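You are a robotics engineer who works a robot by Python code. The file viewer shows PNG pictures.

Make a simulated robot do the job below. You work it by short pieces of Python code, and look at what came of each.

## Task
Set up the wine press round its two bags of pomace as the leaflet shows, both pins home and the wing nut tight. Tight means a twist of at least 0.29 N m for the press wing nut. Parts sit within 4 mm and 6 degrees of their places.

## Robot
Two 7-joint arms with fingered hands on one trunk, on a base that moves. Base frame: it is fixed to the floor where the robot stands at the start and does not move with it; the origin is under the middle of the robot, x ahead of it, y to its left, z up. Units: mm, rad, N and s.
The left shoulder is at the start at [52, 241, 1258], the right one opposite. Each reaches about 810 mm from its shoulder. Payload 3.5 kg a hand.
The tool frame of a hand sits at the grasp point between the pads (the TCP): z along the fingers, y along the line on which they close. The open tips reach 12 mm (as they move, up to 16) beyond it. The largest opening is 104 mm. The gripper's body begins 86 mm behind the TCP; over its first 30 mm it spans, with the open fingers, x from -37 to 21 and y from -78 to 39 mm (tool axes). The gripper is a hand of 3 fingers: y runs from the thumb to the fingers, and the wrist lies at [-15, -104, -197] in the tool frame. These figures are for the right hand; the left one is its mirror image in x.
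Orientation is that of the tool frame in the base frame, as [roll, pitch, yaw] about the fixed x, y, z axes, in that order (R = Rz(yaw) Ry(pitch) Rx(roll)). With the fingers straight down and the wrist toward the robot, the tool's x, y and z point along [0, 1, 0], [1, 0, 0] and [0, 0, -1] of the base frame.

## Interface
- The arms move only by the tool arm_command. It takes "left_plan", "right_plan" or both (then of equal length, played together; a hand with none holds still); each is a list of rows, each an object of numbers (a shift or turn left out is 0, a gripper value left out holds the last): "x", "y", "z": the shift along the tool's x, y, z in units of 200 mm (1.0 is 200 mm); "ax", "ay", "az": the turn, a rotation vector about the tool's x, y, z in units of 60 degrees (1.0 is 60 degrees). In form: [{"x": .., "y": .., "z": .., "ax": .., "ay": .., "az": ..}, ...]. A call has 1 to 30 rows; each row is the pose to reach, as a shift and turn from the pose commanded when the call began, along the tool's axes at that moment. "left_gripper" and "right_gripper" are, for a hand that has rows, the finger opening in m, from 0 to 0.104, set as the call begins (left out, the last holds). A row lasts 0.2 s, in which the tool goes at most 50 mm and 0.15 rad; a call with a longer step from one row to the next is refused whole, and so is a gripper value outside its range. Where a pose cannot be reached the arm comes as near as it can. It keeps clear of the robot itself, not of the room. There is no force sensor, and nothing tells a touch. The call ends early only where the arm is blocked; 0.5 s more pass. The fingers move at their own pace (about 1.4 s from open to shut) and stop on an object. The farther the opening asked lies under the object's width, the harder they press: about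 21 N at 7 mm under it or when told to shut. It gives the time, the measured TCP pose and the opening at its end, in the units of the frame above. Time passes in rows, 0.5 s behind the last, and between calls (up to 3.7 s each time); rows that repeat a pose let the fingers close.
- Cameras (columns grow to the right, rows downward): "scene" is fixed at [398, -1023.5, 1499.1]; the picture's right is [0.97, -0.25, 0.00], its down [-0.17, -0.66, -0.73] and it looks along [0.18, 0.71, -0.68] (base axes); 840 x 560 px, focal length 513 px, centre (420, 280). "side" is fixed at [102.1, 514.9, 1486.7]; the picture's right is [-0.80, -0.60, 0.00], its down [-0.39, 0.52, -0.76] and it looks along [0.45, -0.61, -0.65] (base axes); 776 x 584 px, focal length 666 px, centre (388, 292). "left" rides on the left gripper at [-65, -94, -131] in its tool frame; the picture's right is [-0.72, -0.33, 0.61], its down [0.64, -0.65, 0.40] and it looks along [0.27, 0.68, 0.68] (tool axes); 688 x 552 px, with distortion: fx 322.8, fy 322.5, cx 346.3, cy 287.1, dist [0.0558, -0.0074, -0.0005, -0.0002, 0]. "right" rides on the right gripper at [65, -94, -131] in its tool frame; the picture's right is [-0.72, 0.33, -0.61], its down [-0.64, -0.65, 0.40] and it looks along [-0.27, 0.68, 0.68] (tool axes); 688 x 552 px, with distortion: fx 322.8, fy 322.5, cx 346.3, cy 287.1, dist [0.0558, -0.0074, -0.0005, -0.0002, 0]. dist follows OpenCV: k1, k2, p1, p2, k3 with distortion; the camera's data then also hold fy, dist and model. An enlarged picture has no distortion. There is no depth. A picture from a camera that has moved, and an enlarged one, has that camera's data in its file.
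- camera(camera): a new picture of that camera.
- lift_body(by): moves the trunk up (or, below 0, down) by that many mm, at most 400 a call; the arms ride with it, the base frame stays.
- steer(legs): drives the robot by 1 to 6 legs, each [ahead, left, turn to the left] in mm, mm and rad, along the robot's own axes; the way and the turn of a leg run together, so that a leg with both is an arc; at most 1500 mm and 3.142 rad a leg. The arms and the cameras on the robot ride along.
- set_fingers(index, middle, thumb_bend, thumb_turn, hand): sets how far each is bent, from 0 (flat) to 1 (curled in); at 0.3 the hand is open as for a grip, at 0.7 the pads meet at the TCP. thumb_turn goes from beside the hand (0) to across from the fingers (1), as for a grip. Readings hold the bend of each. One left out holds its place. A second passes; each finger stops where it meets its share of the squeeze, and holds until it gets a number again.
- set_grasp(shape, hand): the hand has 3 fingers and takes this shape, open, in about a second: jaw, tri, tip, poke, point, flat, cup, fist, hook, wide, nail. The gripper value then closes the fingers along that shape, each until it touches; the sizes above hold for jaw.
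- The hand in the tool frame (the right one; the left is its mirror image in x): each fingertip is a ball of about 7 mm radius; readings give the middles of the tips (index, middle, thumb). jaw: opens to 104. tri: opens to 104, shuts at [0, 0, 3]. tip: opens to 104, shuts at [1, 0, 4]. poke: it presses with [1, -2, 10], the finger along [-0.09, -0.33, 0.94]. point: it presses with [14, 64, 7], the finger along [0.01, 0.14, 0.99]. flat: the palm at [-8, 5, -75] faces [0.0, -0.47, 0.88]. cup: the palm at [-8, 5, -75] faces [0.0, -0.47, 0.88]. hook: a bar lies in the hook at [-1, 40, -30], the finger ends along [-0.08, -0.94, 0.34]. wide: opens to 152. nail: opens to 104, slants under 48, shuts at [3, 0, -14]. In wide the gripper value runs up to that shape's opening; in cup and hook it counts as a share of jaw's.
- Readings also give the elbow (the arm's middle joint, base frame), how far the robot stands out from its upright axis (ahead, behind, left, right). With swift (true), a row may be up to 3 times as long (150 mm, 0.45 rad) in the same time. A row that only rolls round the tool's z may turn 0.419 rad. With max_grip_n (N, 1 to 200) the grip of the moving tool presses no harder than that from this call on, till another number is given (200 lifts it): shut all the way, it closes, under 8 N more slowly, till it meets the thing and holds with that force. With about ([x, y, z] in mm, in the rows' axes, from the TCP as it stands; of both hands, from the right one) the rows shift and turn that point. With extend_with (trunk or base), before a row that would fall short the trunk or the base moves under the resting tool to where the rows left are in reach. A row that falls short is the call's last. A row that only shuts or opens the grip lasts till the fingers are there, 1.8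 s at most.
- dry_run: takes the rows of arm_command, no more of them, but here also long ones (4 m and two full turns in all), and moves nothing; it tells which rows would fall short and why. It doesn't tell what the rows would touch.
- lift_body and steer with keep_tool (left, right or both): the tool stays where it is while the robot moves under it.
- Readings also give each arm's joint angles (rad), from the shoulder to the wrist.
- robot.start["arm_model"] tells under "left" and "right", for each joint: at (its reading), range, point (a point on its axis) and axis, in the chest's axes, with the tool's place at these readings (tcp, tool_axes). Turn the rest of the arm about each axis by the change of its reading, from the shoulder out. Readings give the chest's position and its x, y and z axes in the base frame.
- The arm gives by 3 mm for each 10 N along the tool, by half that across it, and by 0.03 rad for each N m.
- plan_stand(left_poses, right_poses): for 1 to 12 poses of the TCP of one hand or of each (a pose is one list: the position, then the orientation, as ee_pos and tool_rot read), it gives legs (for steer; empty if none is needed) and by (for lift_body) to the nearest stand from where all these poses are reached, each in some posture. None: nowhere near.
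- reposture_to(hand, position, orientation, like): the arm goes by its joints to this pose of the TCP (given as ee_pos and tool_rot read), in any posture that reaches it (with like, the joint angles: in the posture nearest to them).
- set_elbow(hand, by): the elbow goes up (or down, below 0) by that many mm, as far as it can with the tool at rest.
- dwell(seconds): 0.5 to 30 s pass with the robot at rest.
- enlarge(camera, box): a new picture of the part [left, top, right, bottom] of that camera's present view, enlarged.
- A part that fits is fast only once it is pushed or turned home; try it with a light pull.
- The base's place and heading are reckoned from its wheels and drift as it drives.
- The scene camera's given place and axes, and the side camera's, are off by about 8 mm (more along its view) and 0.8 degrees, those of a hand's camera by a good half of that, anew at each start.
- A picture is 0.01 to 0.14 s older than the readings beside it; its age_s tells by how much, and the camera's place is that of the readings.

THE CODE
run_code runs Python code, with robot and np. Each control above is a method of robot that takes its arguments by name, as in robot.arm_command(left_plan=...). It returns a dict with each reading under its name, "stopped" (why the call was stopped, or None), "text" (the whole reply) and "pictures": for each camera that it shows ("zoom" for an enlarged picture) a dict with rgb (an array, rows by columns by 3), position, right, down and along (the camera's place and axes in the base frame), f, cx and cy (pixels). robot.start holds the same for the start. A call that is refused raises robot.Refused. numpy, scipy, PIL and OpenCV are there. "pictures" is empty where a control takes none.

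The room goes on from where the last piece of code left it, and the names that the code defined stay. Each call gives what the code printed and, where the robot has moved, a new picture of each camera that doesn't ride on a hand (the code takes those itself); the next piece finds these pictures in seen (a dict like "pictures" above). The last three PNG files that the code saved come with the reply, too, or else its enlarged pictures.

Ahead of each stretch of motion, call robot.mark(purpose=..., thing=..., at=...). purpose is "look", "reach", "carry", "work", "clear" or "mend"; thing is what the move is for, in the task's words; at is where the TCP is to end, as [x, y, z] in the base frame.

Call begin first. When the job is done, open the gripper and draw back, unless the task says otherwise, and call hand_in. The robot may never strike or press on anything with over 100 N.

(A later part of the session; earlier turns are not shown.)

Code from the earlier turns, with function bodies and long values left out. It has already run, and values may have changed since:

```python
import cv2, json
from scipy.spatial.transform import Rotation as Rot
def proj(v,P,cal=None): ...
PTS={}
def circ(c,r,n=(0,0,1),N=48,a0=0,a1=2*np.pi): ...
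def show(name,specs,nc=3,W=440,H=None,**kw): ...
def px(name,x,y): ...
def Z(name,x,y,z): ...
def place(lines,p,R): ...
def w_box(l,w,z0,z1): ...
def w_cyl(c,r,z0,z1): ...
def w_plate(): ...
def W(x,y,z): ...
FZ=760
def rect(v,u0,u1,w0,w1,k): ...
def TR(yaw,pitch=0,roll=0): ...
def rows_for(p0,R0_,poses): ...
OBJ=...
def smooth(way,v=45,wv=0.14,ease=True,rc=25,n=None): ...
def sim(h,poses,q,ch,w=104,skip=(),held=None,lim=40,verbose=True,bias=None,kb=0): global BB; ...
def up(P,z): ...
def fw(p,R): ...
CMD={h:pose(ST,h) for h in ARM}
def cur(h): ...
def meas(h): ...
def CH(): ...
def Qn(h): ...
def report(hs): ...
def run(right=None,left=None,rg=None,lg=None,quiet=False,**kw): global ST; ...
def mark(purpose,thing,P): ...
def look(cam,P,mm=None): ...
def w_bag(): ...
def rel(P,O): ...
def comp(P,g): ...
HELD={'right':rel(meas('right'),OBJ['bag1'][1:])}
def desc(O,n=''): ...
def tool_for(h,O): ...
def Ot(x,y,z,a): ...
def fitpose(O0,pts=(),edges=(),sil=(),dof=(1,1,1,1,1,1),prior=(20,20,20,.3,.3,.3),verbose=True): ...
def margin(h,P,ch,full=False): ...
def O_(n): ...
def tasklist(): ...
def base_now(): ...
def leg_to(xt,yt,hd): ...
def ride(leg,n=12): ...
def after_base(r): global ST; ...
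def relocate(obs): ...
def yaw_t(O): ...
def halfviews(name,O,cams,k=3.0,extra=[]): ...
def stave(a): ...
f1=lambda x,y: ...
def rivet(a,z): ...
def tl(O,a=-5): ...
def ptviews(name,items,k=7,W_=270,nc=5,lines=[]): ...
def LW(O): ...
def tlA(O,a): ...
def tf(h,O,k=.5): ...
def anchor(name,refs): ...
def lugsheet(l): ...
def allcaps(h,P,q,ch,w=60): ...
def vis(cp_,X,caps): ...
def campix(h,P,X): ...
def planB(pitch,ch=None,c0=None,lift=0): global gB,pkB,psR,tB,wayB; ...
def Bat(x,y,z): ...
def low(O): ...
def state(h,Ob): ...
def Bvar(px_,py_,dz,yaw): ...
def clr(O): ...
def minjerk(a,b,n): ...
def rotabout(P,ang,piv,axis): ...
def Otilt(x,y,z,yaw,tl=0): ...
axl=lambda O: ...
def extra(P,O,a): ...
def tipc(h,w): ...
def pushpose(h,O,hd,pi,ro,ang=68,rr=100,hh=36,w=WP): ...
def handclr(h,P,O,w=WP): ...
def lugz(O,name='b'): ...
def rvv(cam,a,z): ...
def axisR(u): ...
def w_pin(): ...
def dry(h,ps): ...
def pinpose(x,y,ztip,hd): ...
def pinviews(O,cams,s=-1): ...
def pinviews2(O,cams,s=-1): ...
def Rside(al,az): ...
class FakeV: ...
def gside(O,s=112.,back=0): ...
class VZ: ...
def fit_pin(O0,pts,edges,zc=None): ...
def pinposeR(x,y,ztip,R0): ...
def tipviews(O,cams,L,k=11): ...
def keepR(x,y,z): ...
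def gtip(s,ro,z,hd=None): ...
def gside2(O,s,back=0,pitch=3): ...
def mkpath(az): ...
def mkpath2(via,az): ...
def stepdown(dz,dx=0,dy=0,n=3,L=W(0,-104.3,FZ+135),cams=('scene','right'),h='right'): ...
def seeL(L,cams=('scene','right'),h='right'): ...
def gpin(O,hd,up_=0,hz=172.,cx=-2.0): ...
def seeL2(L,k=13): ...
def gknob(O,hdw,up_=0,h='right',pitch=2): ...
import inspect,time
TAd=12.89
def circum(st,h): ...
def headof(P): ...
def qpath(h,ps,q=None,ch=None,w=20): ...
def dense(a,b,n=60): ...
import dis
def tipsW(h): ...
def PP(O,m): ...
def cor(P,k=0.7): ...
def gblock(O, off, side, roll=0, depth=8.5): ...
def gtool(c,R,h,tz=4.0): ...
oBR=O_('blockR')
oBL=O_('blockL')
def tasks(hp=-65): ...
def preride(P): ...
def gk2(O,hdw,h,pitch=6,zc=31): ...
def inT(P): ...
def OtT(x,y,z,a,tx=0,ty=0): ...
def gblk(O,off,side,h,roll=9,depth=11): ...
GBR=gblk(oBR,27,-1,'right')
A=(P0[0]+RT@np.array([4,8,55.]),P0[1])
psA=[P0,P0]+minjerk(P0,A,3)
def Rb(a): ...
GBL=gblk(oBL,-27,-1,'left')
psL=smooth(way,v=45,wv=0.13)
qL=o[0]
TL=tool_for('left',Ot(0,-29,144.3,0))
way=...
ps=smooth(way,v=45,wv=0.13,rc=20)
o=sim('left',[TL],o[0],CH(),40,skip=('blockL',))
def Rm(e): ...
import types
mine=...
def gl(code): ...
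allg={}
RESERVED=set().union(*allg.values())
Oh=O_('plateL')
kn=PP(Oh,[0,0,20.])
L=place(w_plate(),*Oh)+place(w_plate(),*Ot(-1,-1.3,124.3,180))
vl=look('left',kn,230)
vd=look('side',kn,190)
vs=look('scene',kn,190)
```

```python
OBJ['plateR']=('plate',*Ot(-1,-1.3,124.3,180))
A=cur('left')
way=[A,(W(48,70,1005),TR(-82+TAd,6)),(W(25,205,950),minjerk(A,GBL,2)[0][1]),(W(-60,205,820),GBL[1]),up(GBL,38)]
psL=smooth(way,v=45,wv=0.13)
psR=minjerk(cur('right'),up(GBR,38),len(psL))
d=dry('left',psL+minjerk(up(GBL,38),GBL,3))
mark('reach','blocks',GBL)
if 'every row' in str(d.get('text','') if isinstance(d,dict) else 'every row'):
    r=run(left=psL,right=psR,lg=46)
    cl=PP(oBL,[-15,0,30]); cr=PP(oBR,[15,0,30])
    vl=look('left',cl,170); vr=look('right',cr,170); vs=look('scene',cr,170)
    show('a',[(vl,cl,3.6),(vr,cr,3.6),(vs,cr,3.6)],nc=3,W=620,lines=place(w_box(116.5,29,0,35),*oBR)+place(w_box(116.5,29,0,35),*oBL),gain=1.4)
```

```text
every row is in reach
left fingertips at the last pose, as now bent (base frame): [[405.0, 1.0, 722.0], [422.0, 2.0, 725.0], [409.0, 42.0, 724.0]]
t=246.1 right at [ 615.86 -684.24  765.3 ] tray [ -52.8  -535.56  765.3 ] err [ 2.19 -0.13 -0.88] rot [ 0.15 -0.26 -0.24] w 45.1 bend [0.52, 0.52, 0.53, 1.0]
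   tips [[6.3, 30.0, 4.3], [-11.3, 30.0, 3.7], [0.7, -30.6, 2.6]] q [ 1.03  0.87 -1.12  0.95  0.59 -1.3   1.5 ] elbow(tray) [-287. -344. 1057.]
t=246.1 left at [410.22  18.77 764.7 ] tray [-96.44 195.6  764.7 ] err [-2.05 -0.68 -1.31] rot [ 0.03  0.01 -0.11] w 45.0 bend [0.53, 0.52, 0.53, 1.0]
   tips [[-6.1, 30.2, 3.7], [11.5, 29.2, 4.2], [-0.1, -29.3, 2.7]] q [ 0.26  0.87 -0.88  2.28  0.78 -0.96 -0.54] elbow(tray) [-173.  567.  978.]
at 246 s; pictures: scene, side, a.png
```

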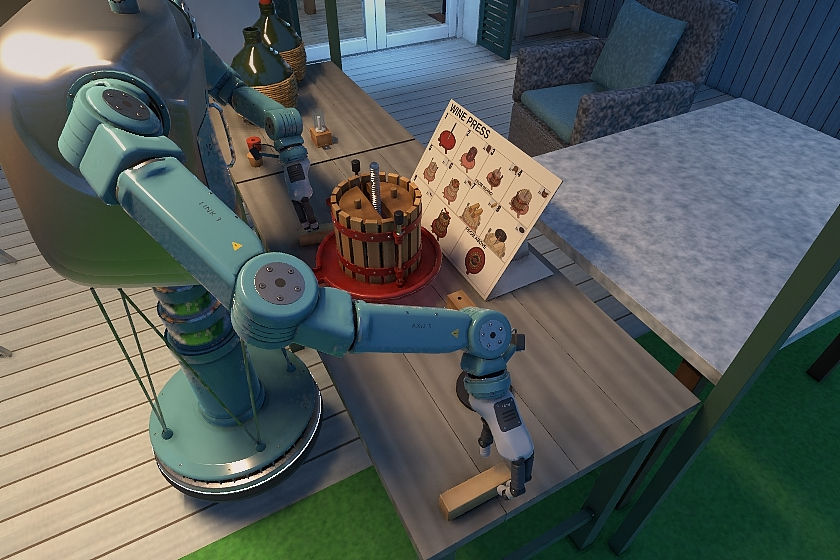

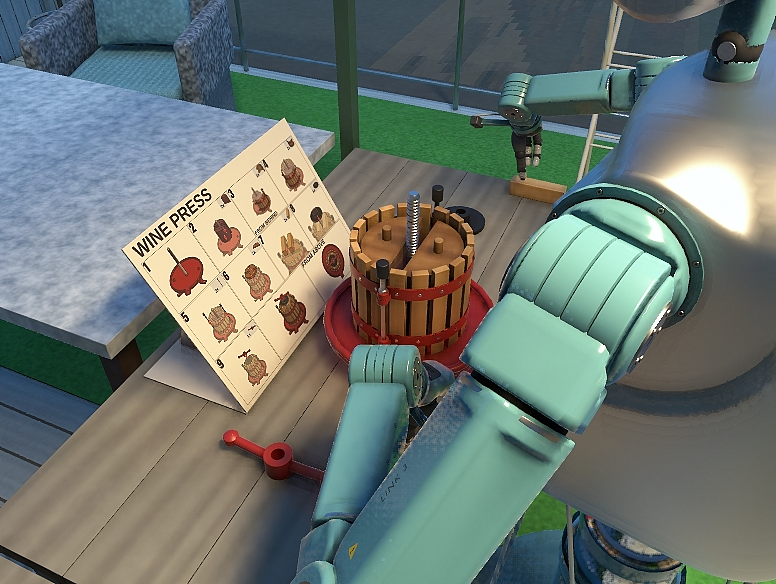

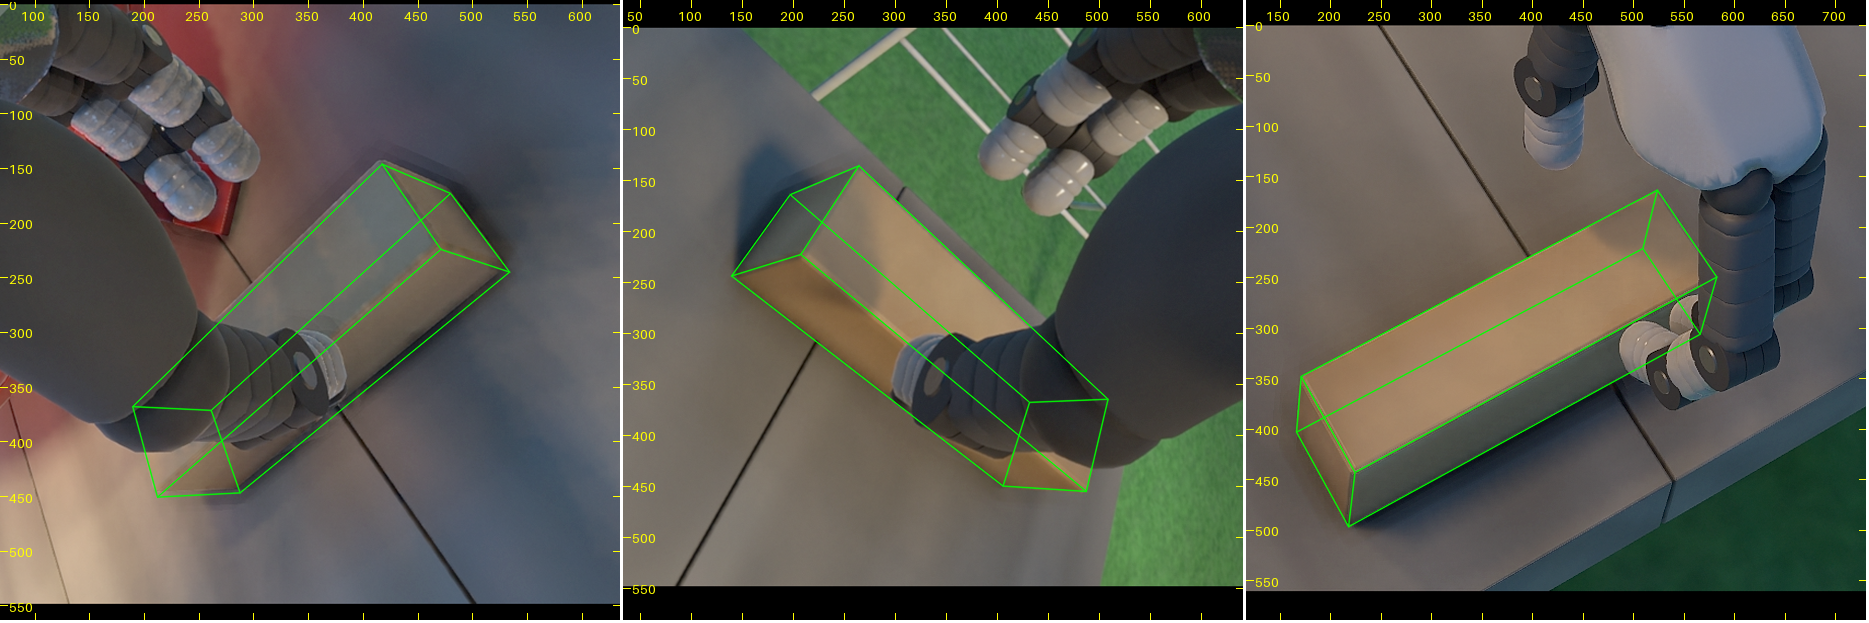

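```python
eL=meas('left')[0]-cur('left')[0]; eR=meas('right')[0]-cur('right')[0]
GLc=(GBL[0]-0.6*eL+GBL[1]@np.array([0,1.0,0]),GBL[1]); GRc=(GBR[0]-0.6*eR,GBR[1])
r=run(left=minjerk(cur('left'),GLc,3),right=minjerk(cur('right'),GRc,3))
r=run(left=[GLc]*3,right=[GRc]*3,lg=21,rg=21)
vl=look('left',cl,170); vr=look('right',cr,170); vs=look('scene',cr,170)
show('a',[(vl,cl,3.6),(vr,cr,3.6),(vs,cr,3.6)],nc=3,W=620,lines=place(w_box(116.5,29,0,35),*oBR)+place(w_box(116.5,29,0,35),*oBL),gain=1.4)
```

```text
t=247.4 right at [ 614.25 -685.23  728.6 ] tray [ -54.59 -536.17  728.6 ] err [ 1.9 -1.2 -0.1] rot [ 0.03 -0.29 -0.28] w 45.1 bend [0.52, 0.52, 0.53, 1.0]
   tips [[6.3, 30.0, 4.3], [-11.3, 30.0, 3.7], [0.7, -30.6, 2.6]] q [ 1.    0.78 -1.12  0.78  0.56 -1.19  1.5 ] elbow(tray) [-269. -327. 1041.]
t=247.4 left at [412.92  18.65 728.6 ] tray [-93.83 194.89 728.6 ] err [-0.62 -0.2  -0.2 ] rot [ 0.03  0.01 -0.11] w 45.0 bend [0.53, 0.52, 0.53, 1.0]
   tips [[-6.1, 30.2, 3.7], [11.5, 29.2, 4.2], [-0.1, -29.3, 2.7]] q [ 0.24  0.83 -0.92  2.16  0.77 -0.87 -0.61] elbow(tray) [-179.  563.  969.]
t=249.3 right at [ 614.45 -685.03  728.7 ] tray [ -54.35 -536.02  728.7 ] err [ 2.1 -1.  -0. ] rot [ 0.03 -0.29 -0.28] w 25.0 bend [0.61, 0.61, 0.59, 1.0]
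   tips [[5.9, 18.9, 4.2], [-11.2, 19.0, 3.9], [-0.5, -20.8, 3.8]] q [ 1.    0.78 -1.12  0.78  0.56 -1.19  1.5 ] elbow(tray) [-269. -327. 1041.]
t=249.3 left at [413.02  18.65 728.8 ] tray [-93.74 194.86 728.8 ] err [-0.52 -0.2   0.  ] rot [ 0.03  0.01 -0.11] w 26.3 bend [0.6, 0.6, 0.6, 1.0]
   tips [[-6.1, 21.1, 3.8], [10.9, 21.1, 4.1], [0.2, -19.8, 2.2]] q [ 0.24  0.83 -0.92  2.16  0.77 -0.87 -0.61] elbow(tray) [-179.  563.  969.]
at 249 s; pictures: scene, side, a.png
```

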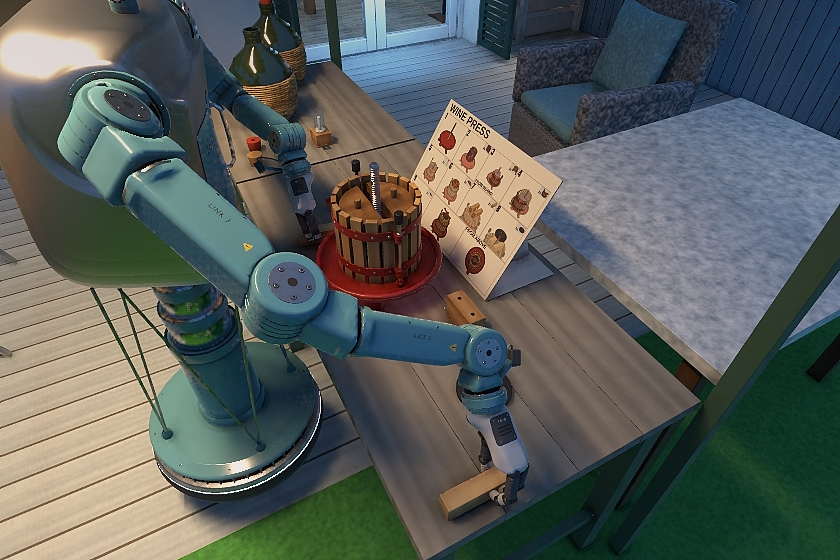

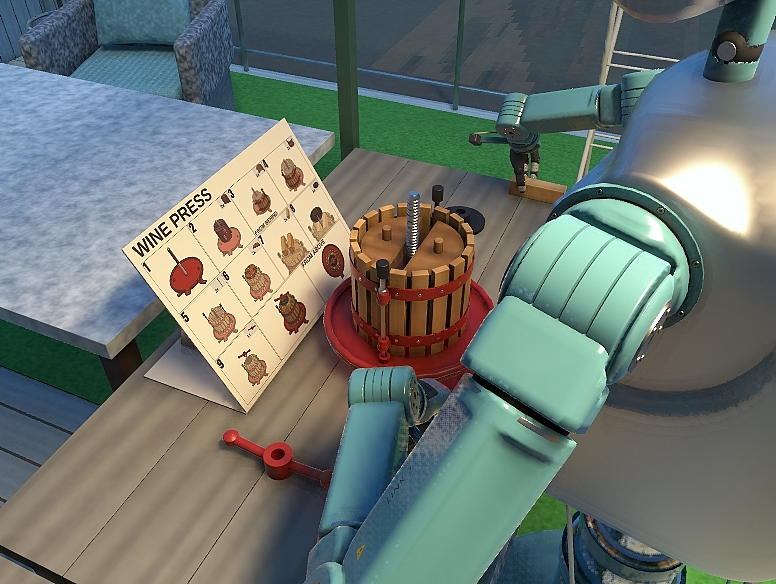

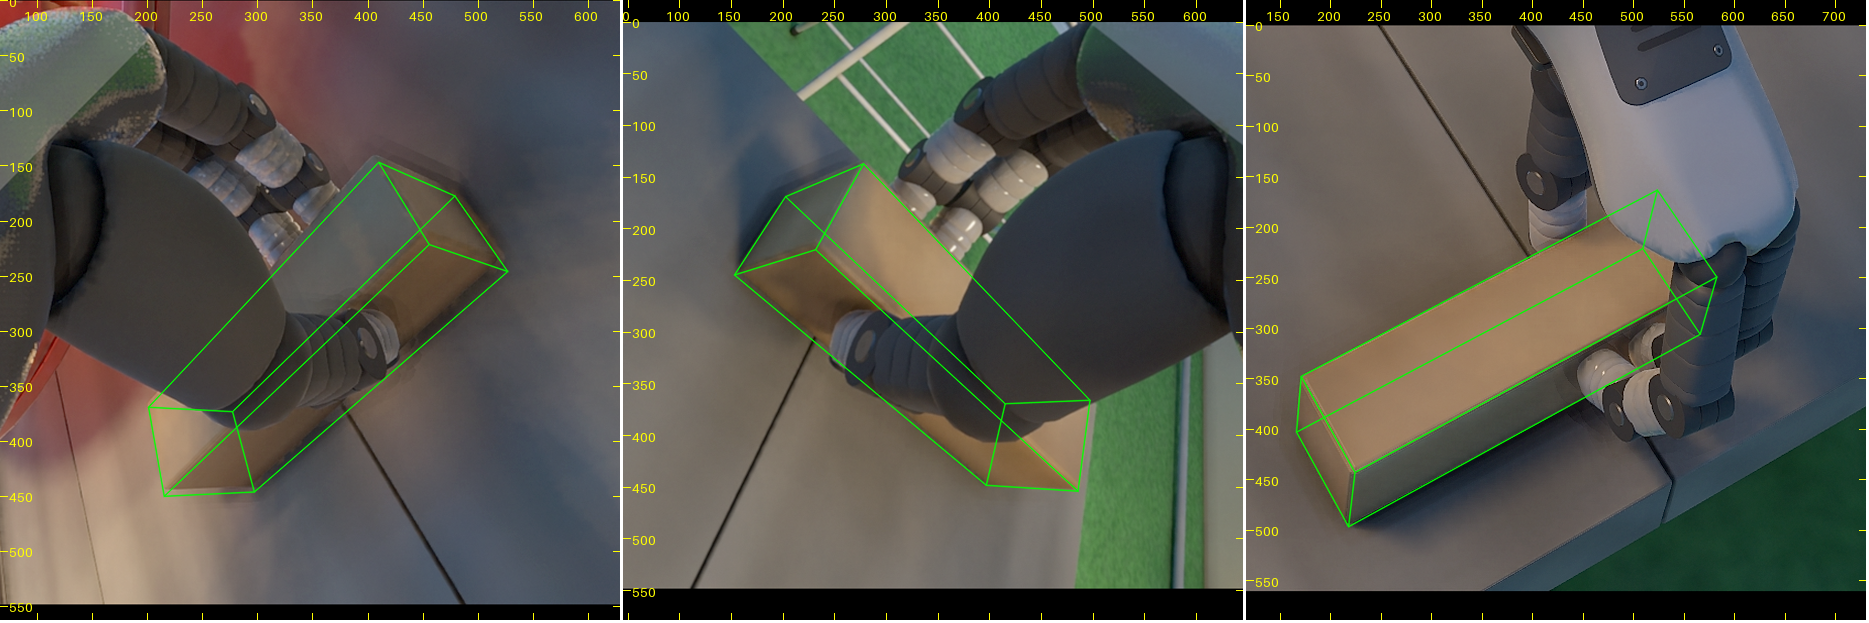

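```python
oBL2=(oBL[0]+GBL[1]@np.array([0,1.3,0]),oBL[1])
HELD['left']=rel(meas('left'),oBL2); HELD['right']=rel(meas('right'),oBR)
TLp=tool_for('left',Ot(0,-29,144.3,0))
Pc=cur('left')
way=[Pc,up(Pc,45),tool_for('left',Ot(0,200,850-FZ,-9)),tool_for('left',Ot(45,185,960-FZ,-6)),tool_for('left',Ot(30,90,1020-FZ,-3)),tool_for('left',Ot(0,-22,1022-FZ,0)),tool_for('left',Ot(0,-38,985-FZ,0)),tool_for('left',Ot(0,-34,936-FZ,0))]
ps=smooth(way,v=42,wv=0.13,rc=20); o=sim('left',ps,Qn('left'),CH(),29,held=('blockL',*HELD['left']))
d=robot.dry_run(left_plan=rows_for(CMD['left'],[fw(*p) for p in ps])) if False else dry('left',ps)
```

```text
left rows 17 ikerr 0.0 q_end [ 1.17  0.15 -1.1   1.92  0.87 -1.45  0.12] margin [1.41 0.51 1.46 0.16 1.5  0.38 2.43] elbow_end(tray) [ -11.  321. 1041.] maxdq 0.12
    [(11.0, 'blockL-spindle', 16), (12.2, 'tip-spindle', 16), (13.1, 'thb-spindle', 16), (16.3, 'blockL-halfB', 16), (17.5, 'blockL-halfA', 16), (18.1, 'blockL-plateR', 16), (19.2, 'blockL-plateL', 16), (25.5, 'blockL-tray', 0), (30.7, 'tip-plateR', 16)]
every row is in reach
left fingertips at the last pose, as now bent (base frame): [[527.0, -208.0, 959.0], [544.0, -205.0, 962.0], [524.0, -168.0, 962.0]]
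at 249 s; pictures: scene, side
```

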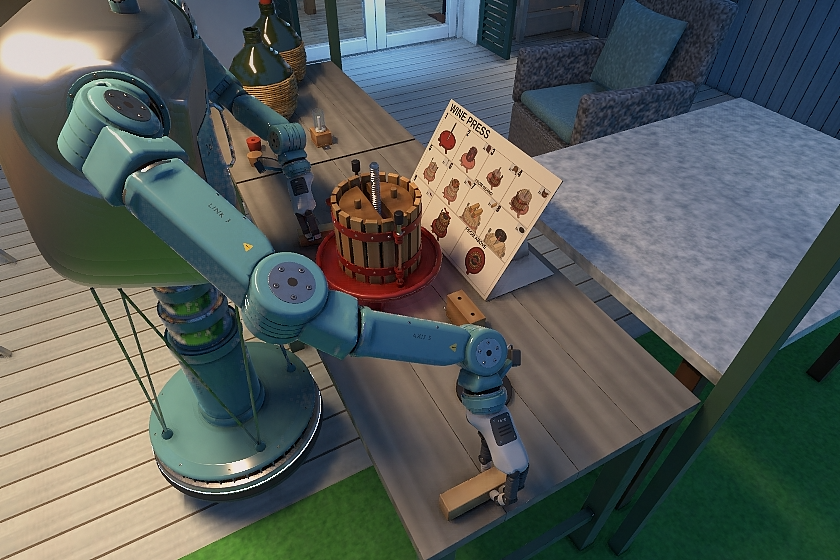

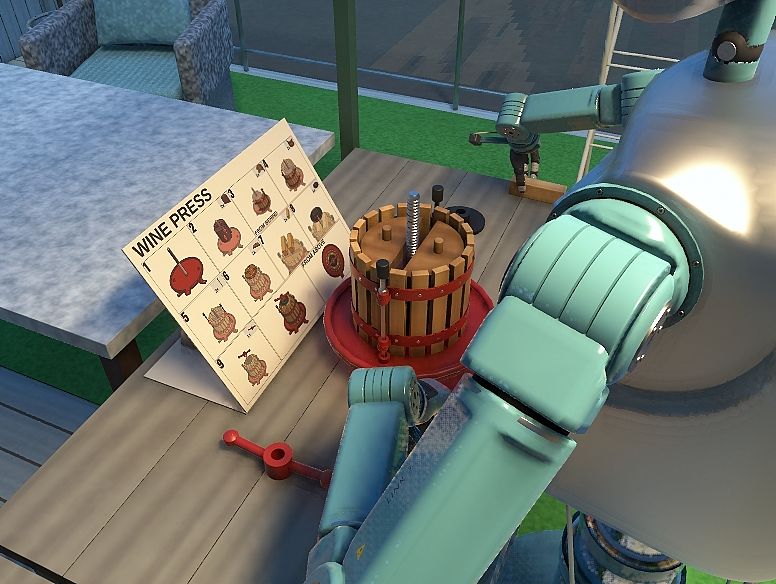

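```python
mark('carry','first block',TLp)
r=run(left=ps)
Oh=comp(meas('left'),HELD['left']); kn=PP(Oh,[0,0,17.]); LB=place(w_box(116.5,29,0,35),*Oh); desc(Oh)
vl=look('left',kn,190); vd=look('side',kn,170); vs=look('scene',kn,170)
show('a',[(vl,kn,3.6),(vd,kn,4.4),(vs,kn,4.4)],nc=3,W=640,H=640,lines=LB,gain=1.4)
```

```text
t=253.3 left at [ 529.1  -190.34  963.7 ] tray [-27.2  -34.76 963.7 ] err [-0.12 -0.78 -1.04] rot [-0.04  0.11  0.07] w 25.8 bend [0.6, 0.6, 0.61, 1.0]
   tips [[-6.0, 19.7, 4.2], [11.6, 20.3, 3.5], [-0.1, -19.4, 3.1]] q [ 1.19  0.16 -1.13  1.93  0.89 -1.43  0.15] elbow(tray) [ -10.  324. 1047.]
 tray pos [ -0.35 -34.71 934.91] above floor 174.5 yaw 0.07 up axis (deg, tray x,y) [0.11 0.01]
at 253 s; pictures: scene, side, a.png
```

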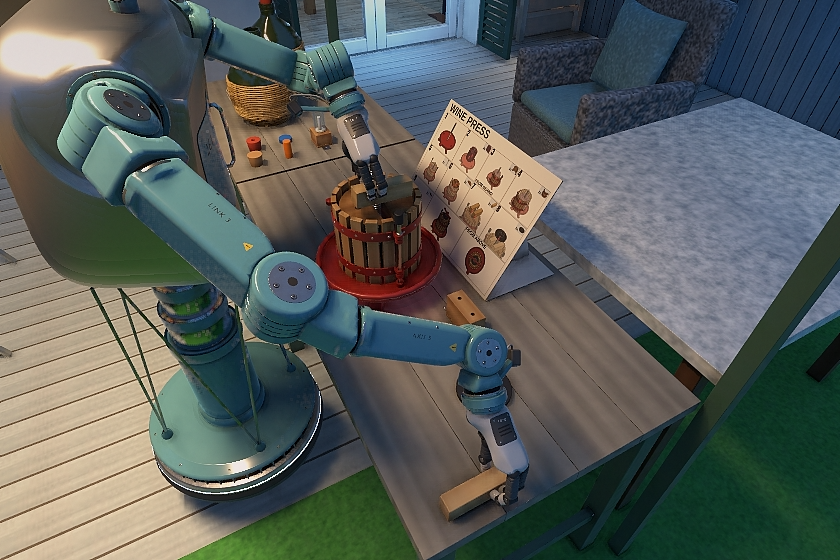

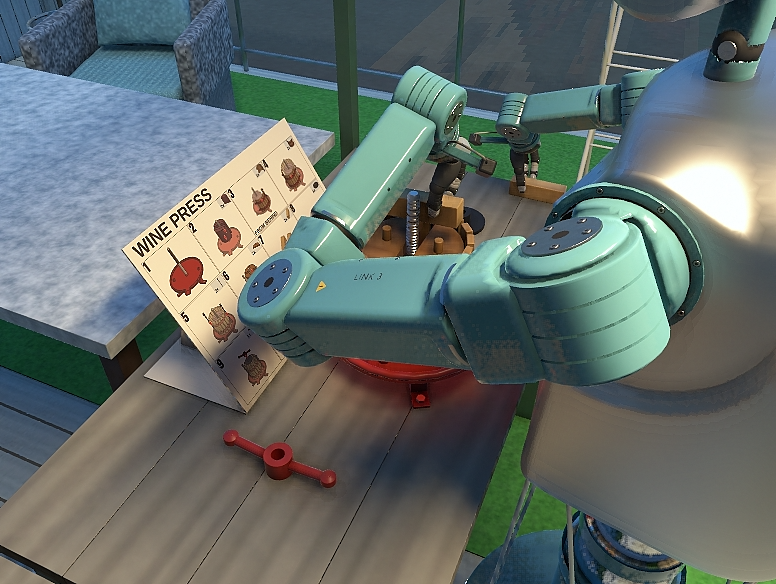

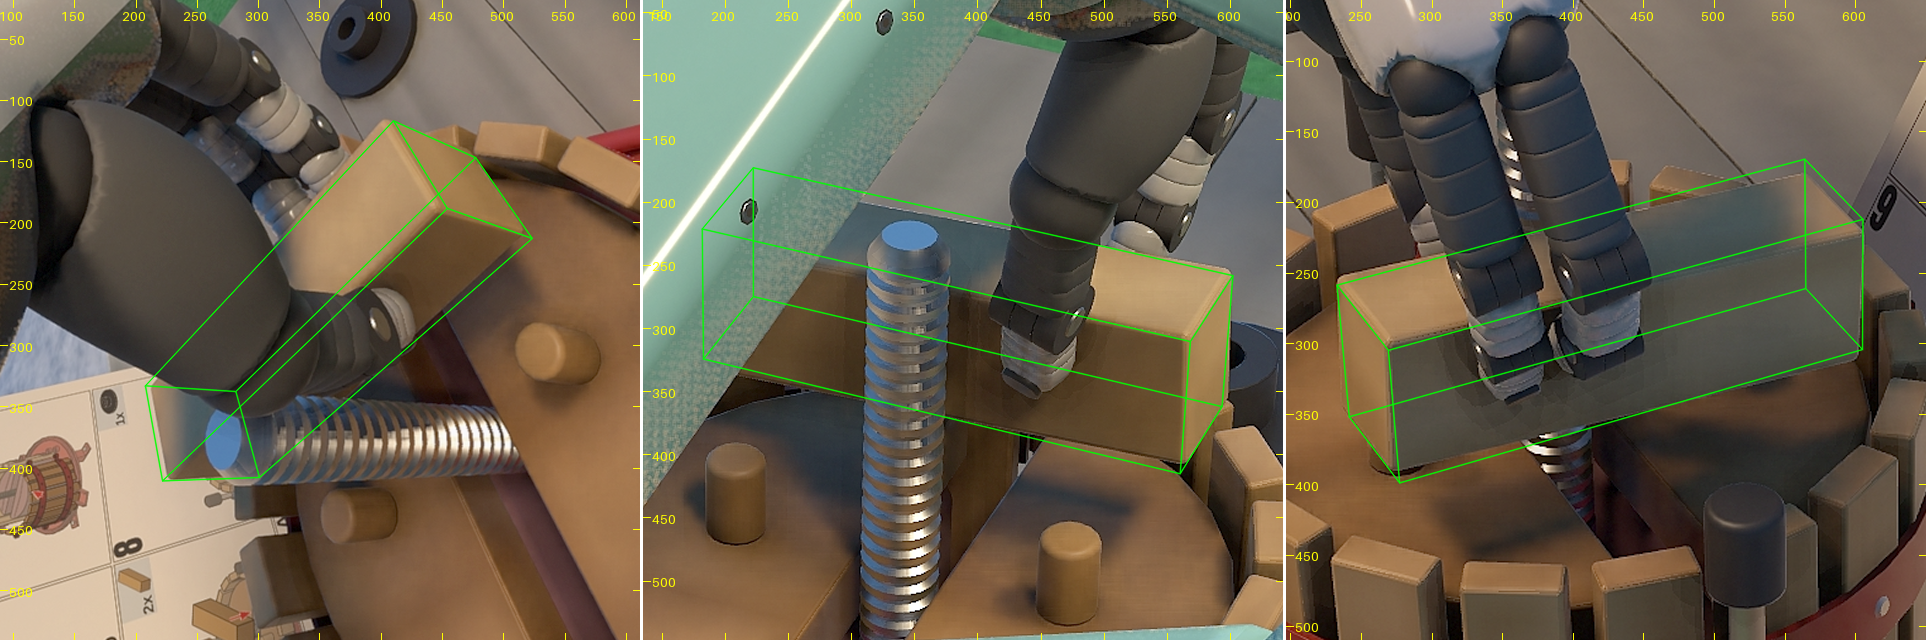

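```python
hx,hy=58.0,14.3
pts=[([-hx,hy,35],*px('a',1338,277)),([-hx,-hy,35],*px('a',1388,343)),([-hx,-hy,0],*px('a',1397,476)),([-hx,hy,0],*px('a',1347,407)),([hx,hy,35],*px('a',1803,173)),([hx,-hy,35],*px('a',1863,234)),([hx,-hy,0],*px('a',1858,362)),
     ([-hx,hy,35],*px('a',1189,335)),([-hx,-hy,35],*px('a',1232,270)),([-hx,hy,0],*px('a',1181,464))]
edges=[(dense([-58,-14.5,35],[58,-14.5,35]),*px('a',862,202)),(dense([-58,14.5,0],[58,14.5,0]),*px('a',740,376))]
Of=fitpose(Oh,pts=pts,edges=edges)
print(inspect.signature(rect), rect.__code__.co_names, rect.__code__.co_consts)
def leafview(v,u0,u1,w0,w1,s):
    BLp,BRp,TLp_=[np.array(PTS[k_]) for k_ in('lfBL','lfBR','lfTL')]
    ex=(BRp-BLp)/np.linalg.norm(BRp-BLp); ey=(TLp_-BLp)/np.linalg.norm(TLp_-BLp)
    U,V=np.meshgrid(np.arange(u0,u1,1/s),np.arange(w1,w0,-1/s))
    X=BLp+U[...,None]*ex+V[...,None]*ey
    uv=proj(v,X.reshape(-1,3)).reshape(*U.shape,2).astype(np.float32)
    return cv2.remap(np.ascontiguousarray(v.rgb),uv[...,0],uv[...,1],cv2.INTER_CUBIC)
BLp,BRp,TLp_=[np.array(PTS[k_]) for k_ in('lfBL','lfBR','lfTL')]
cA=BLp+(BRp-BLp)*0.83+(TLp_-BLp)*0.17
vsA=look('scene',cA,130)
from PIL import Image
im=leafview(vsA,300,400,0,100,9); Image.fromarray(np.clip(im*1.6,0,255).astype(np.uint8)).save('lf.png')
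```

```text
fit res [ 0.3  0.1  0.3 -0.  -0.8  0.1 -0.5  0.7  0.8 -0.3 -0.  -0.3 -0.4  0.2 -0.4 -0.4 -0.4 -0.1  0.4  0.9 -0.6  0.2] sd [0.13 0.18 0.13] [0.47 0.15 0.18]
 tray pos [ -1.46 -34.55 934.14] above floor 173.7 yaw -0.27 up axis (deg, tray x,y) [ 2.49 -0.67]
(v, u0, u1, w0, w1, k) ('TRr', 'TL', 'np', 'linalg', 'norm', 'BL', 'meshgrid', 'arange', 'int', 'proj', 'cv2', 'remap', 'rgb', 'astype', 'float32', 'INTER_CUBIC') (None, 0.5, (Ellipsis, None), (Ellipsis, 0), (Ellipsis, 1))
at 253 s; pictures: lf.png
```

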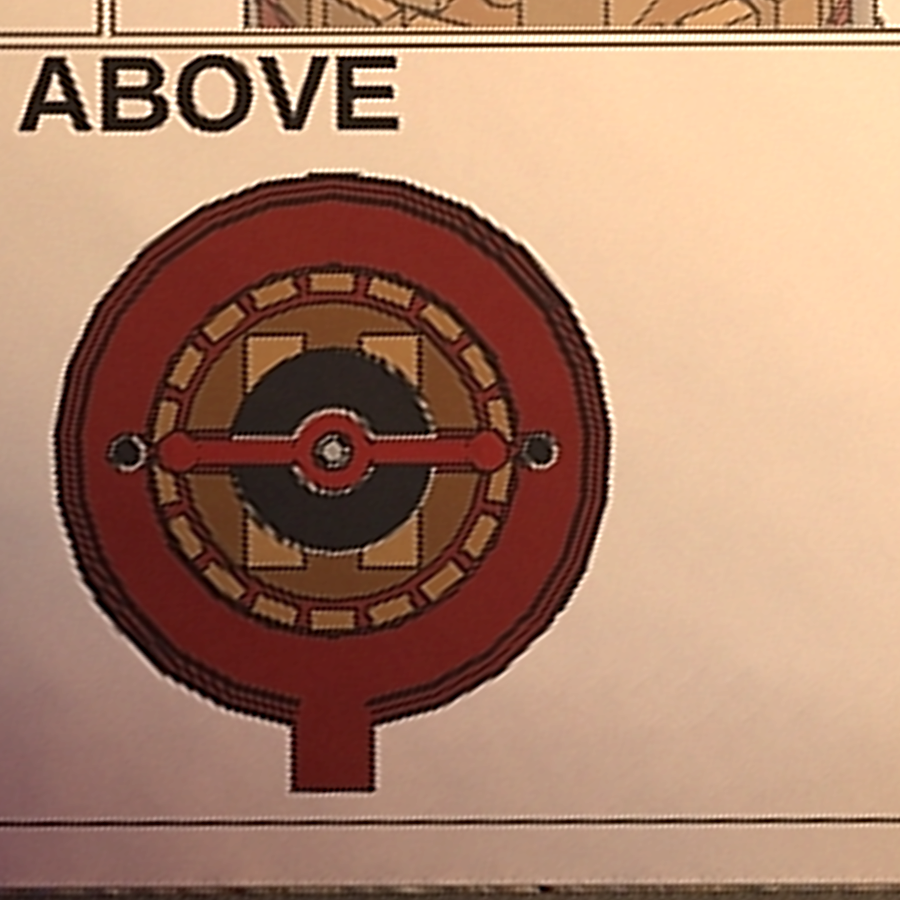

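```python
HELD['left']=rel(meas('left'),Of)
Pc=cur('left'); eM=meas('left')[0]-Pc[0]
Ta=cor(tool_for('left',Ot(0,-29.3,924-FZ,0)),0.6); Tb=cor(tool_for('left',Ot(0,-29,905.2-FZ,0)),0.6)
ps=smooth([Pc,Ta,Tb],n=5,rc=5); o=sim('left',ps,Qn('left'),CH(),26,held=('blockL',*HELD['left']))
r=run(left=ps)
Oh=comp(meas('left'),HELD['left']); kn=PP(Oh,[0,0,17.]); LB=place(w_box(116.5,29,0,35),*Ot(0,-29,144.3,0)); desc(Oh)
vl=look('left',kn,190); vd=look('side',kn,170); vs=look('scene',kn,170)
show('a',[(vl,kn,3.6),(vd,kn,4.4),(vs,kn,4.4)],nc=3,W=640,H=640,lines=LB,gain=1.4)
```

```text
left rows 5 ikerr 0.0 q_end [ 1.13  0.2  -1.19  1.96  0.78 -1.37  0.14] margin [1.79 0.57 1.38 0.55 2.   0.59 2.85] elbow_end(tray) [ -15.  337. 1030.] maxdq 0.04
    [(0.8, 'blockL-plateR', 4), (1.3, 'blockL-plateL', 4), (3.4, 'tip-plateR', 4), (5.6, 'blockL-spindle', 4), (7.4, 'blockL-halfB', 2), (7.6, 'blockL-halfA', 2), (10.6, 'tip-spindle', 4), (13.4, 'thb-spindle', 0), (14.1, 'tip-halfB', 4)]
t=254.6 left at [ 527.54 -184.73  932.6 ] tray [-27.47 -28.94 932.6 ] err [-0.54 -0.51 -1.02] rot [ 0.18 -0.05 -0.03] w 26.1 bend [0.6, 0.6, 0.61, 1.0]
   tips [[-6.0, 19.7, 4.2], [10.9, 21.0, 4.1], [-0.1, -19.4, 3.1]] q [ 1.13  0.2  -1.19  1.96  0.78 -1.37  0.14] elbow(tray) [ -11.  337. 1030.]
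 tray pos [ -0.42 -28.87 904.22] above floor 143.8 yaw -0.03 up axis (deg, tray x,y) [-0.09 -0.16]
at 255 s; pictures: scene, side, a.png
```

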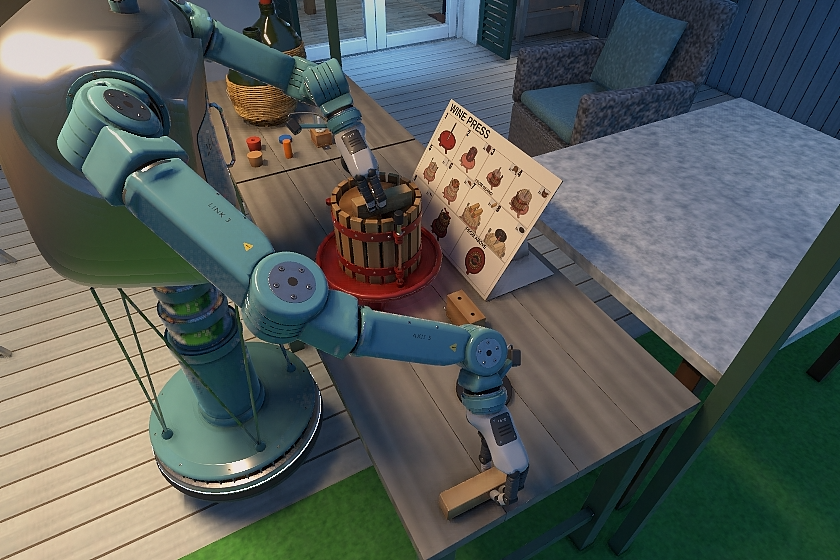

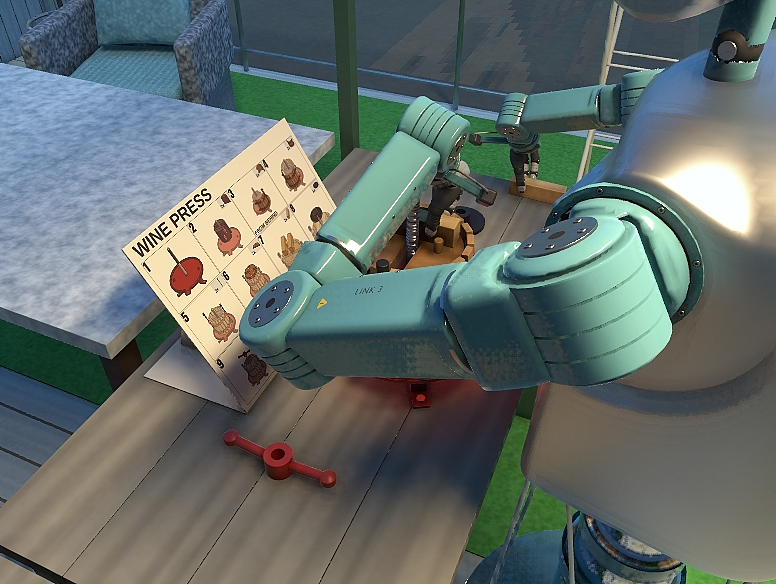

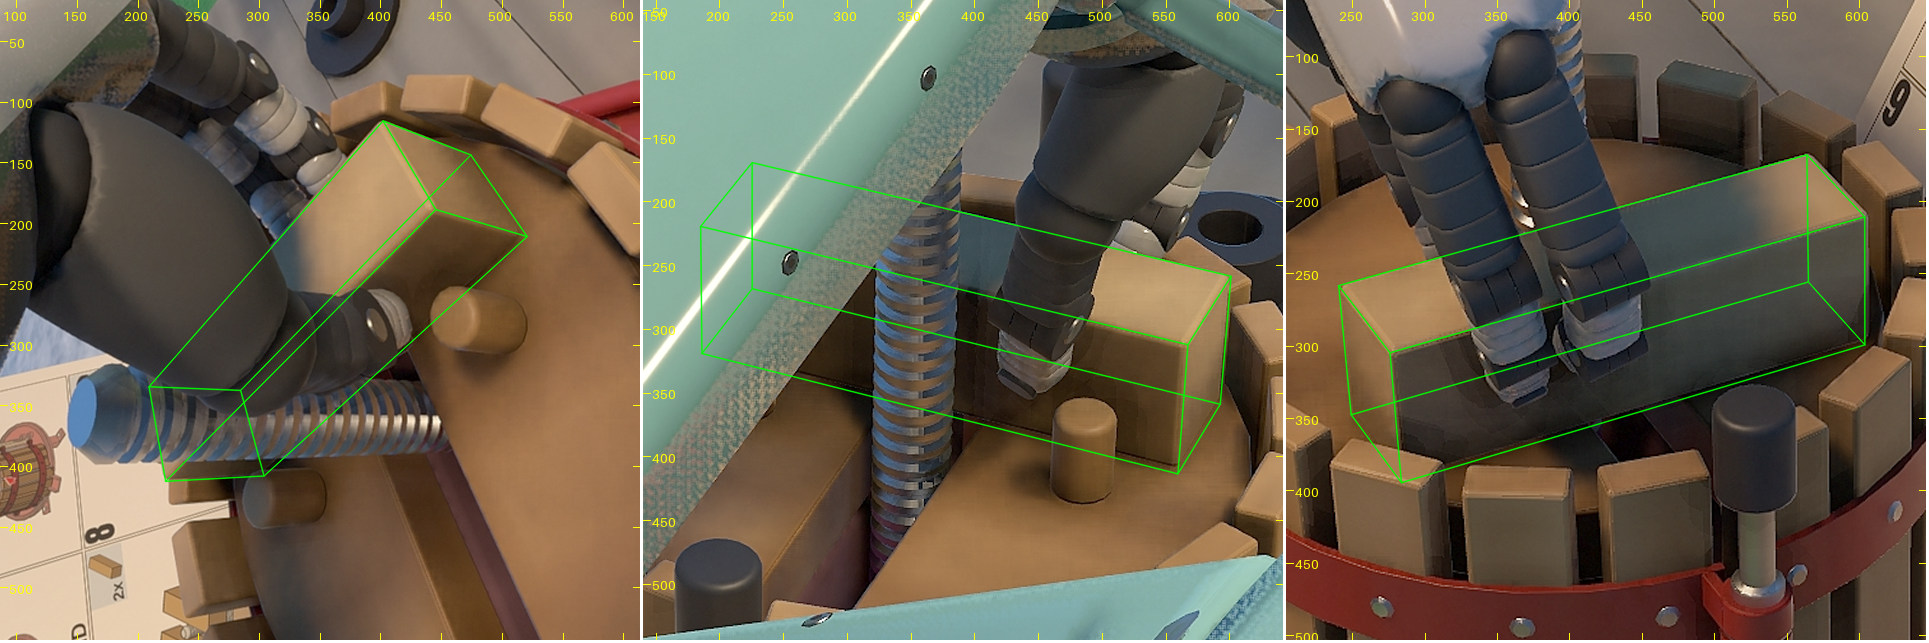

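```python
oN=O_('nut'); oD=O_('disc')
def w_nut(hr=20,hh=32,zb=16,rb=7,xb=77,rball=10.5):
    Ls_=w_cyl((0,0),hr,0,hh)+[circ([0,0,hh],9.5)]
    for s in(1,-1):
        Ls_+=[np.array([[s*hr,0,zb],[s*xb,0,zb]]),circ([s*xb,0,zb],rball),circ([s*xb,0,zb],rball,n=(0,1,0))]
    return Ls_
cn=PP(oN,[0,0,16]); vd=look('side',cn,230)
show('a',[(vd,cn,5.5)],nc=1,W=1200,H=640,lines=place(w_nut(),*oN),gain=1.3)
show('b',[(vd,cn,5.5)],nc=1,W=1200,H=640,gain=1.3)
```

```text
at 255 s; pictures: a.png, b.png
```

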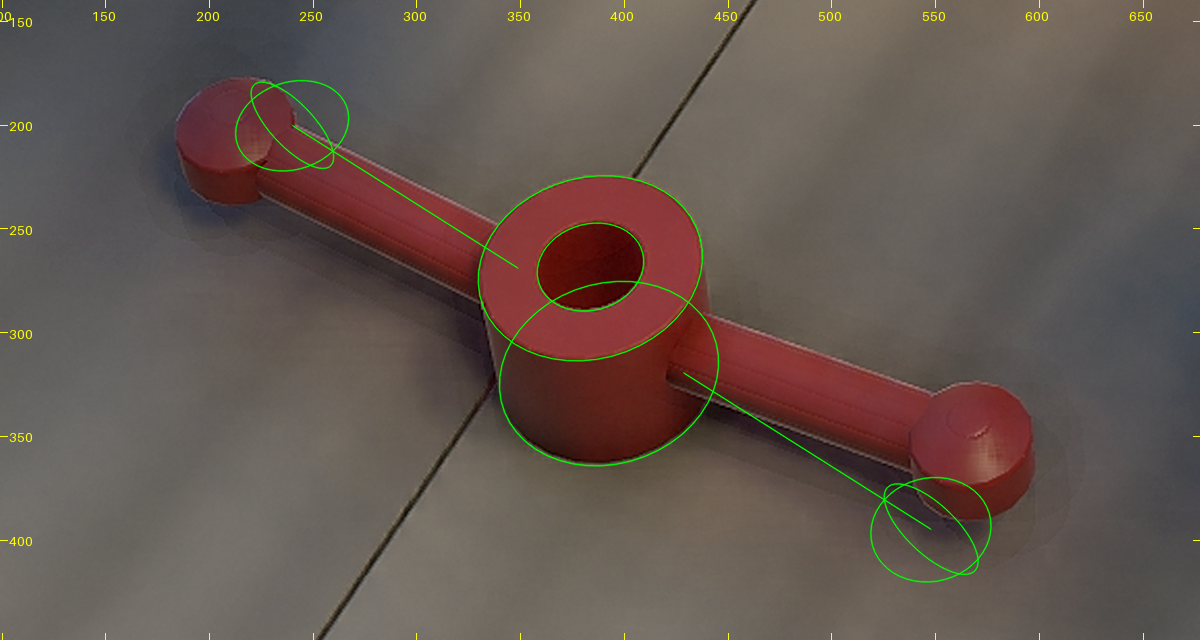

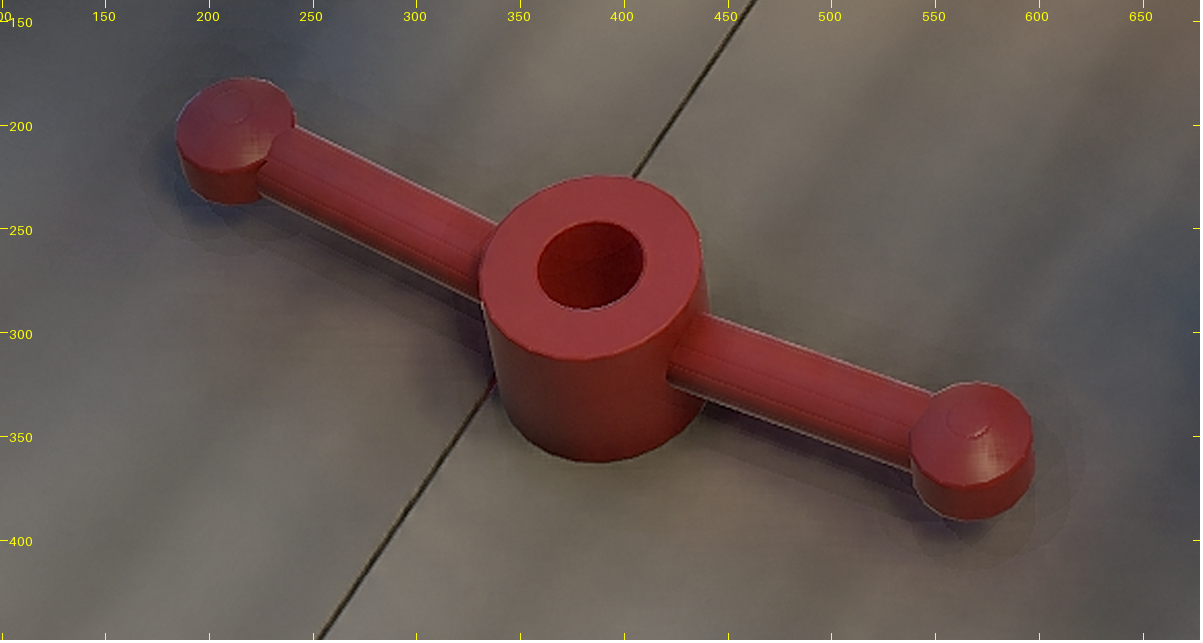

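```python
from scipy.optimize import least_squares
c0n=oN[0][:2]
def sym(p1,p2):
    def f_(x_):
        a_,r_,z_=x_; dv=r_*np.array([np.cos(a_),np.sin(a_)])
        return np.r_[Z('b',*p1,z_)[:2]-(c0n+dv),Z('b',*p2,z_)[:2]-(c0n-dv)]
    s_=least_squares(f_,[0.2,70,725]); print('yaw tray',np.degrees(s_.x[0])-TAd,'r',s_.x[1],'z',s_.x[2]-700.1,'res',s_.fun.round(1)); return s_.x
xe=sym((231,106),(968,421))
sym((235,124),(971,434)); sym((238,160),(968,468))
yw=xe[0]
# bar centre line: intersect rays with the vertical plane through the wings
def onplane(x_,y_):
    p_=Z('b',x_,y_,760); q_=Z('b',x_,y_,690); n_=np.array([-np.sin(yw),np.cos(yw),0]); t_=(n_@(oN[0]-p_))/(n_@(q_-p_)); X_=p_+t_*(q_-p_)-oN[0]
    return round(float(X_@np.array([np.cos(yw),np.sin(yw),0])),1),round(float(X_[2]),1)
for p_ in [(690,349),(918,430),(490,262),(282,159),(708,313),(685,388),(932,393),(910,470)]: print(p_,onplane(*p_))
cd=PP(oD,[0,0,15]); vs=look('scene',cd,140); vd=look('side',cd,140)
wdisc=w_cyl((0,0),52,0,7)+w_cyl((0,0),21,7,27)+[circ([0,0,27],10.4)]
show('c',[(vs,cd,5),(vd,cd,5)],nc=2,W=620,lines=place(wdisc,*oD),gain=2)
```

```text
yaw tray -2.1449443523702367 r 78.17054287612468 z 34.10215035769727 res [-0. -0. -0. -0.]
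yaw tray -1.7842497945267777 r 77.99265724056747 z 29.3935265616999 res [-0.1 -0.1 -0.1 -0.1]
yaw tray -1.6878542829032863 r 77.81364922528356 z 19.24937024525491 res [0.5 0.7 0.5 0.7]
(690, 349) (-19.7, 19.1)
(918, 430) (-67.4, 24.6)
(490, 262) (23.2, 19.4)
(282, 159) (68.6, 23.8)
(708, 313) (-25.0, 33.2)
(685, 388) (-17.1, 5.6)
(932, 393) (-71.3, 38.1)
(910, 470) (-64.7, 10.7)
at 255 s; pictures: c.png
```

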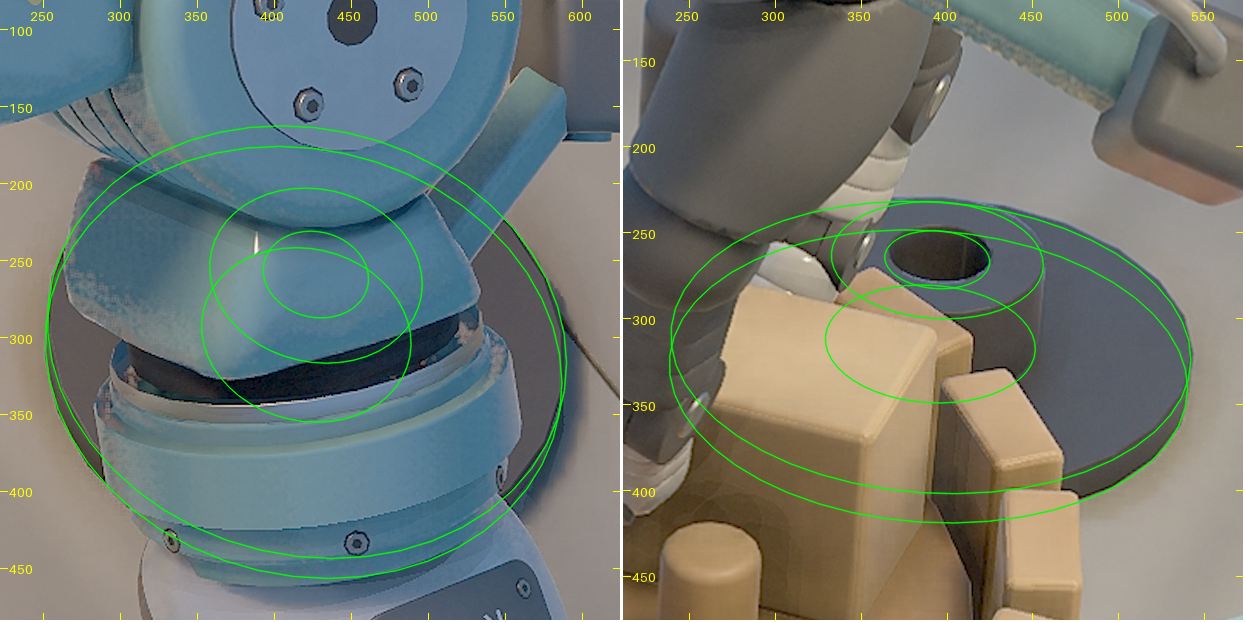

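```python
oN=(oN[0],Ot(0,0,0,-1.9)[1]); OBJ['nut']=('nut',*oN)
def w_nut():
    Ls_=w_cyl((0,0),20,0,32)+[circ([0,0,32],9.5)]
    for s in(1,-1):
        Ls_+=[np.array([[s*20,0,19],[s*68,0,24.5]]),circ([s*78,0,29.4],10.5),circ([s*78,0,19.2],10.5)]
    return Ls_
ch_=CH()
print('left',[(a_,round(float(margin('left',(W(0,0,1010),TR(a_+TAd)),ch_)),2)) for a_ in range(120,-201,-20)])
print('right',[(a_,round(float(margin('right',(W(0,0,1010),TR(a_+TAd)),ch_)),2)) for a_ in range(-120,201,20)])
print('right lo',[(a_,round(float(margin('right',(W(0,0,960),TR(a_+TAd)),ch_)),2)) for a_ in range(-120,201,20)])
print('disc',[(a_,round(float(margin('right',(W(39,-372,724),TR(a_+TAd)),ch_)),2)) for a_ in range(-120,201,20)])
print('nut',[(a_,round(float(margin('left',(W(72,299,724),TR(a_+TAd)),ch_)),2)) for a_ in range(120,-201,-20)])
```

```text
left [(120, -0.16), (100, -0.18), (80, -0.18), (60, -0.17), (40, -0.14), (20, -0.1), (0, 0.01), (-20, 0.14), (-40, 0.29), (-60, 0.43), (-80, 0.49), (-100, 0.52), (-120, 0.47), (-140, 0.36), (-160, 0.21), (-180, 0.09), (-200, -0.04)]
right [(-120, -0.2), (-100, -0.19), (-80, -0.2), (-60, -0.15), (-40, -0.04), (-20, 0.07), (0, 0.24), (20, 0.29), (40, 0.37), (60, 0.5), (80, 0.48), (100, 0.41), (120, 0.27), (140, 0.15), (160, 0.02), (180, -0.08), (200, -0.13)]
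right lo [(-120, -0.08), (-100, -0.09), (-80, -0.09), (-60, -0.05), (-40, 0.05), (-20, 0.17), (0, 0.27), (20, 0.29), (40, 0.37), (60, 0.5), (80, 0.6), (100, 0.49), (120, 0.37), (140, 0.25), (160, 0.12), (180, 0.03), (200, -0.03)]
disc [(-120, 0.19), (-100, 0.6), (-80, 0.71), (-60, 0.86), (-40, 0.99), (-20, 0.94), (0, 0.81), (20, 0.57), (40, 0.13), (60, -9.0), (80, -9.0), (100, -9.0), (120, -9.0), (140, -9.0), (160, -9.0), (180, -9.0), (200, -9.0)]
nut [(120, 0.02), (100, 0.08), (80, 0.17), (60, 0.31), (40, 0.45), (20, 0.55), (0, 0.51), (-20, 0.53), (-40, 0.6), (-60, 0.71), (-80, 0.85), (-100, 0.95), (-120, 0.82), (-140, 0.71), (-160, 0.6), (-180, 0.52), (-200, 0.36)]
at 255 s; pictures: none, as the robot has not moved
```

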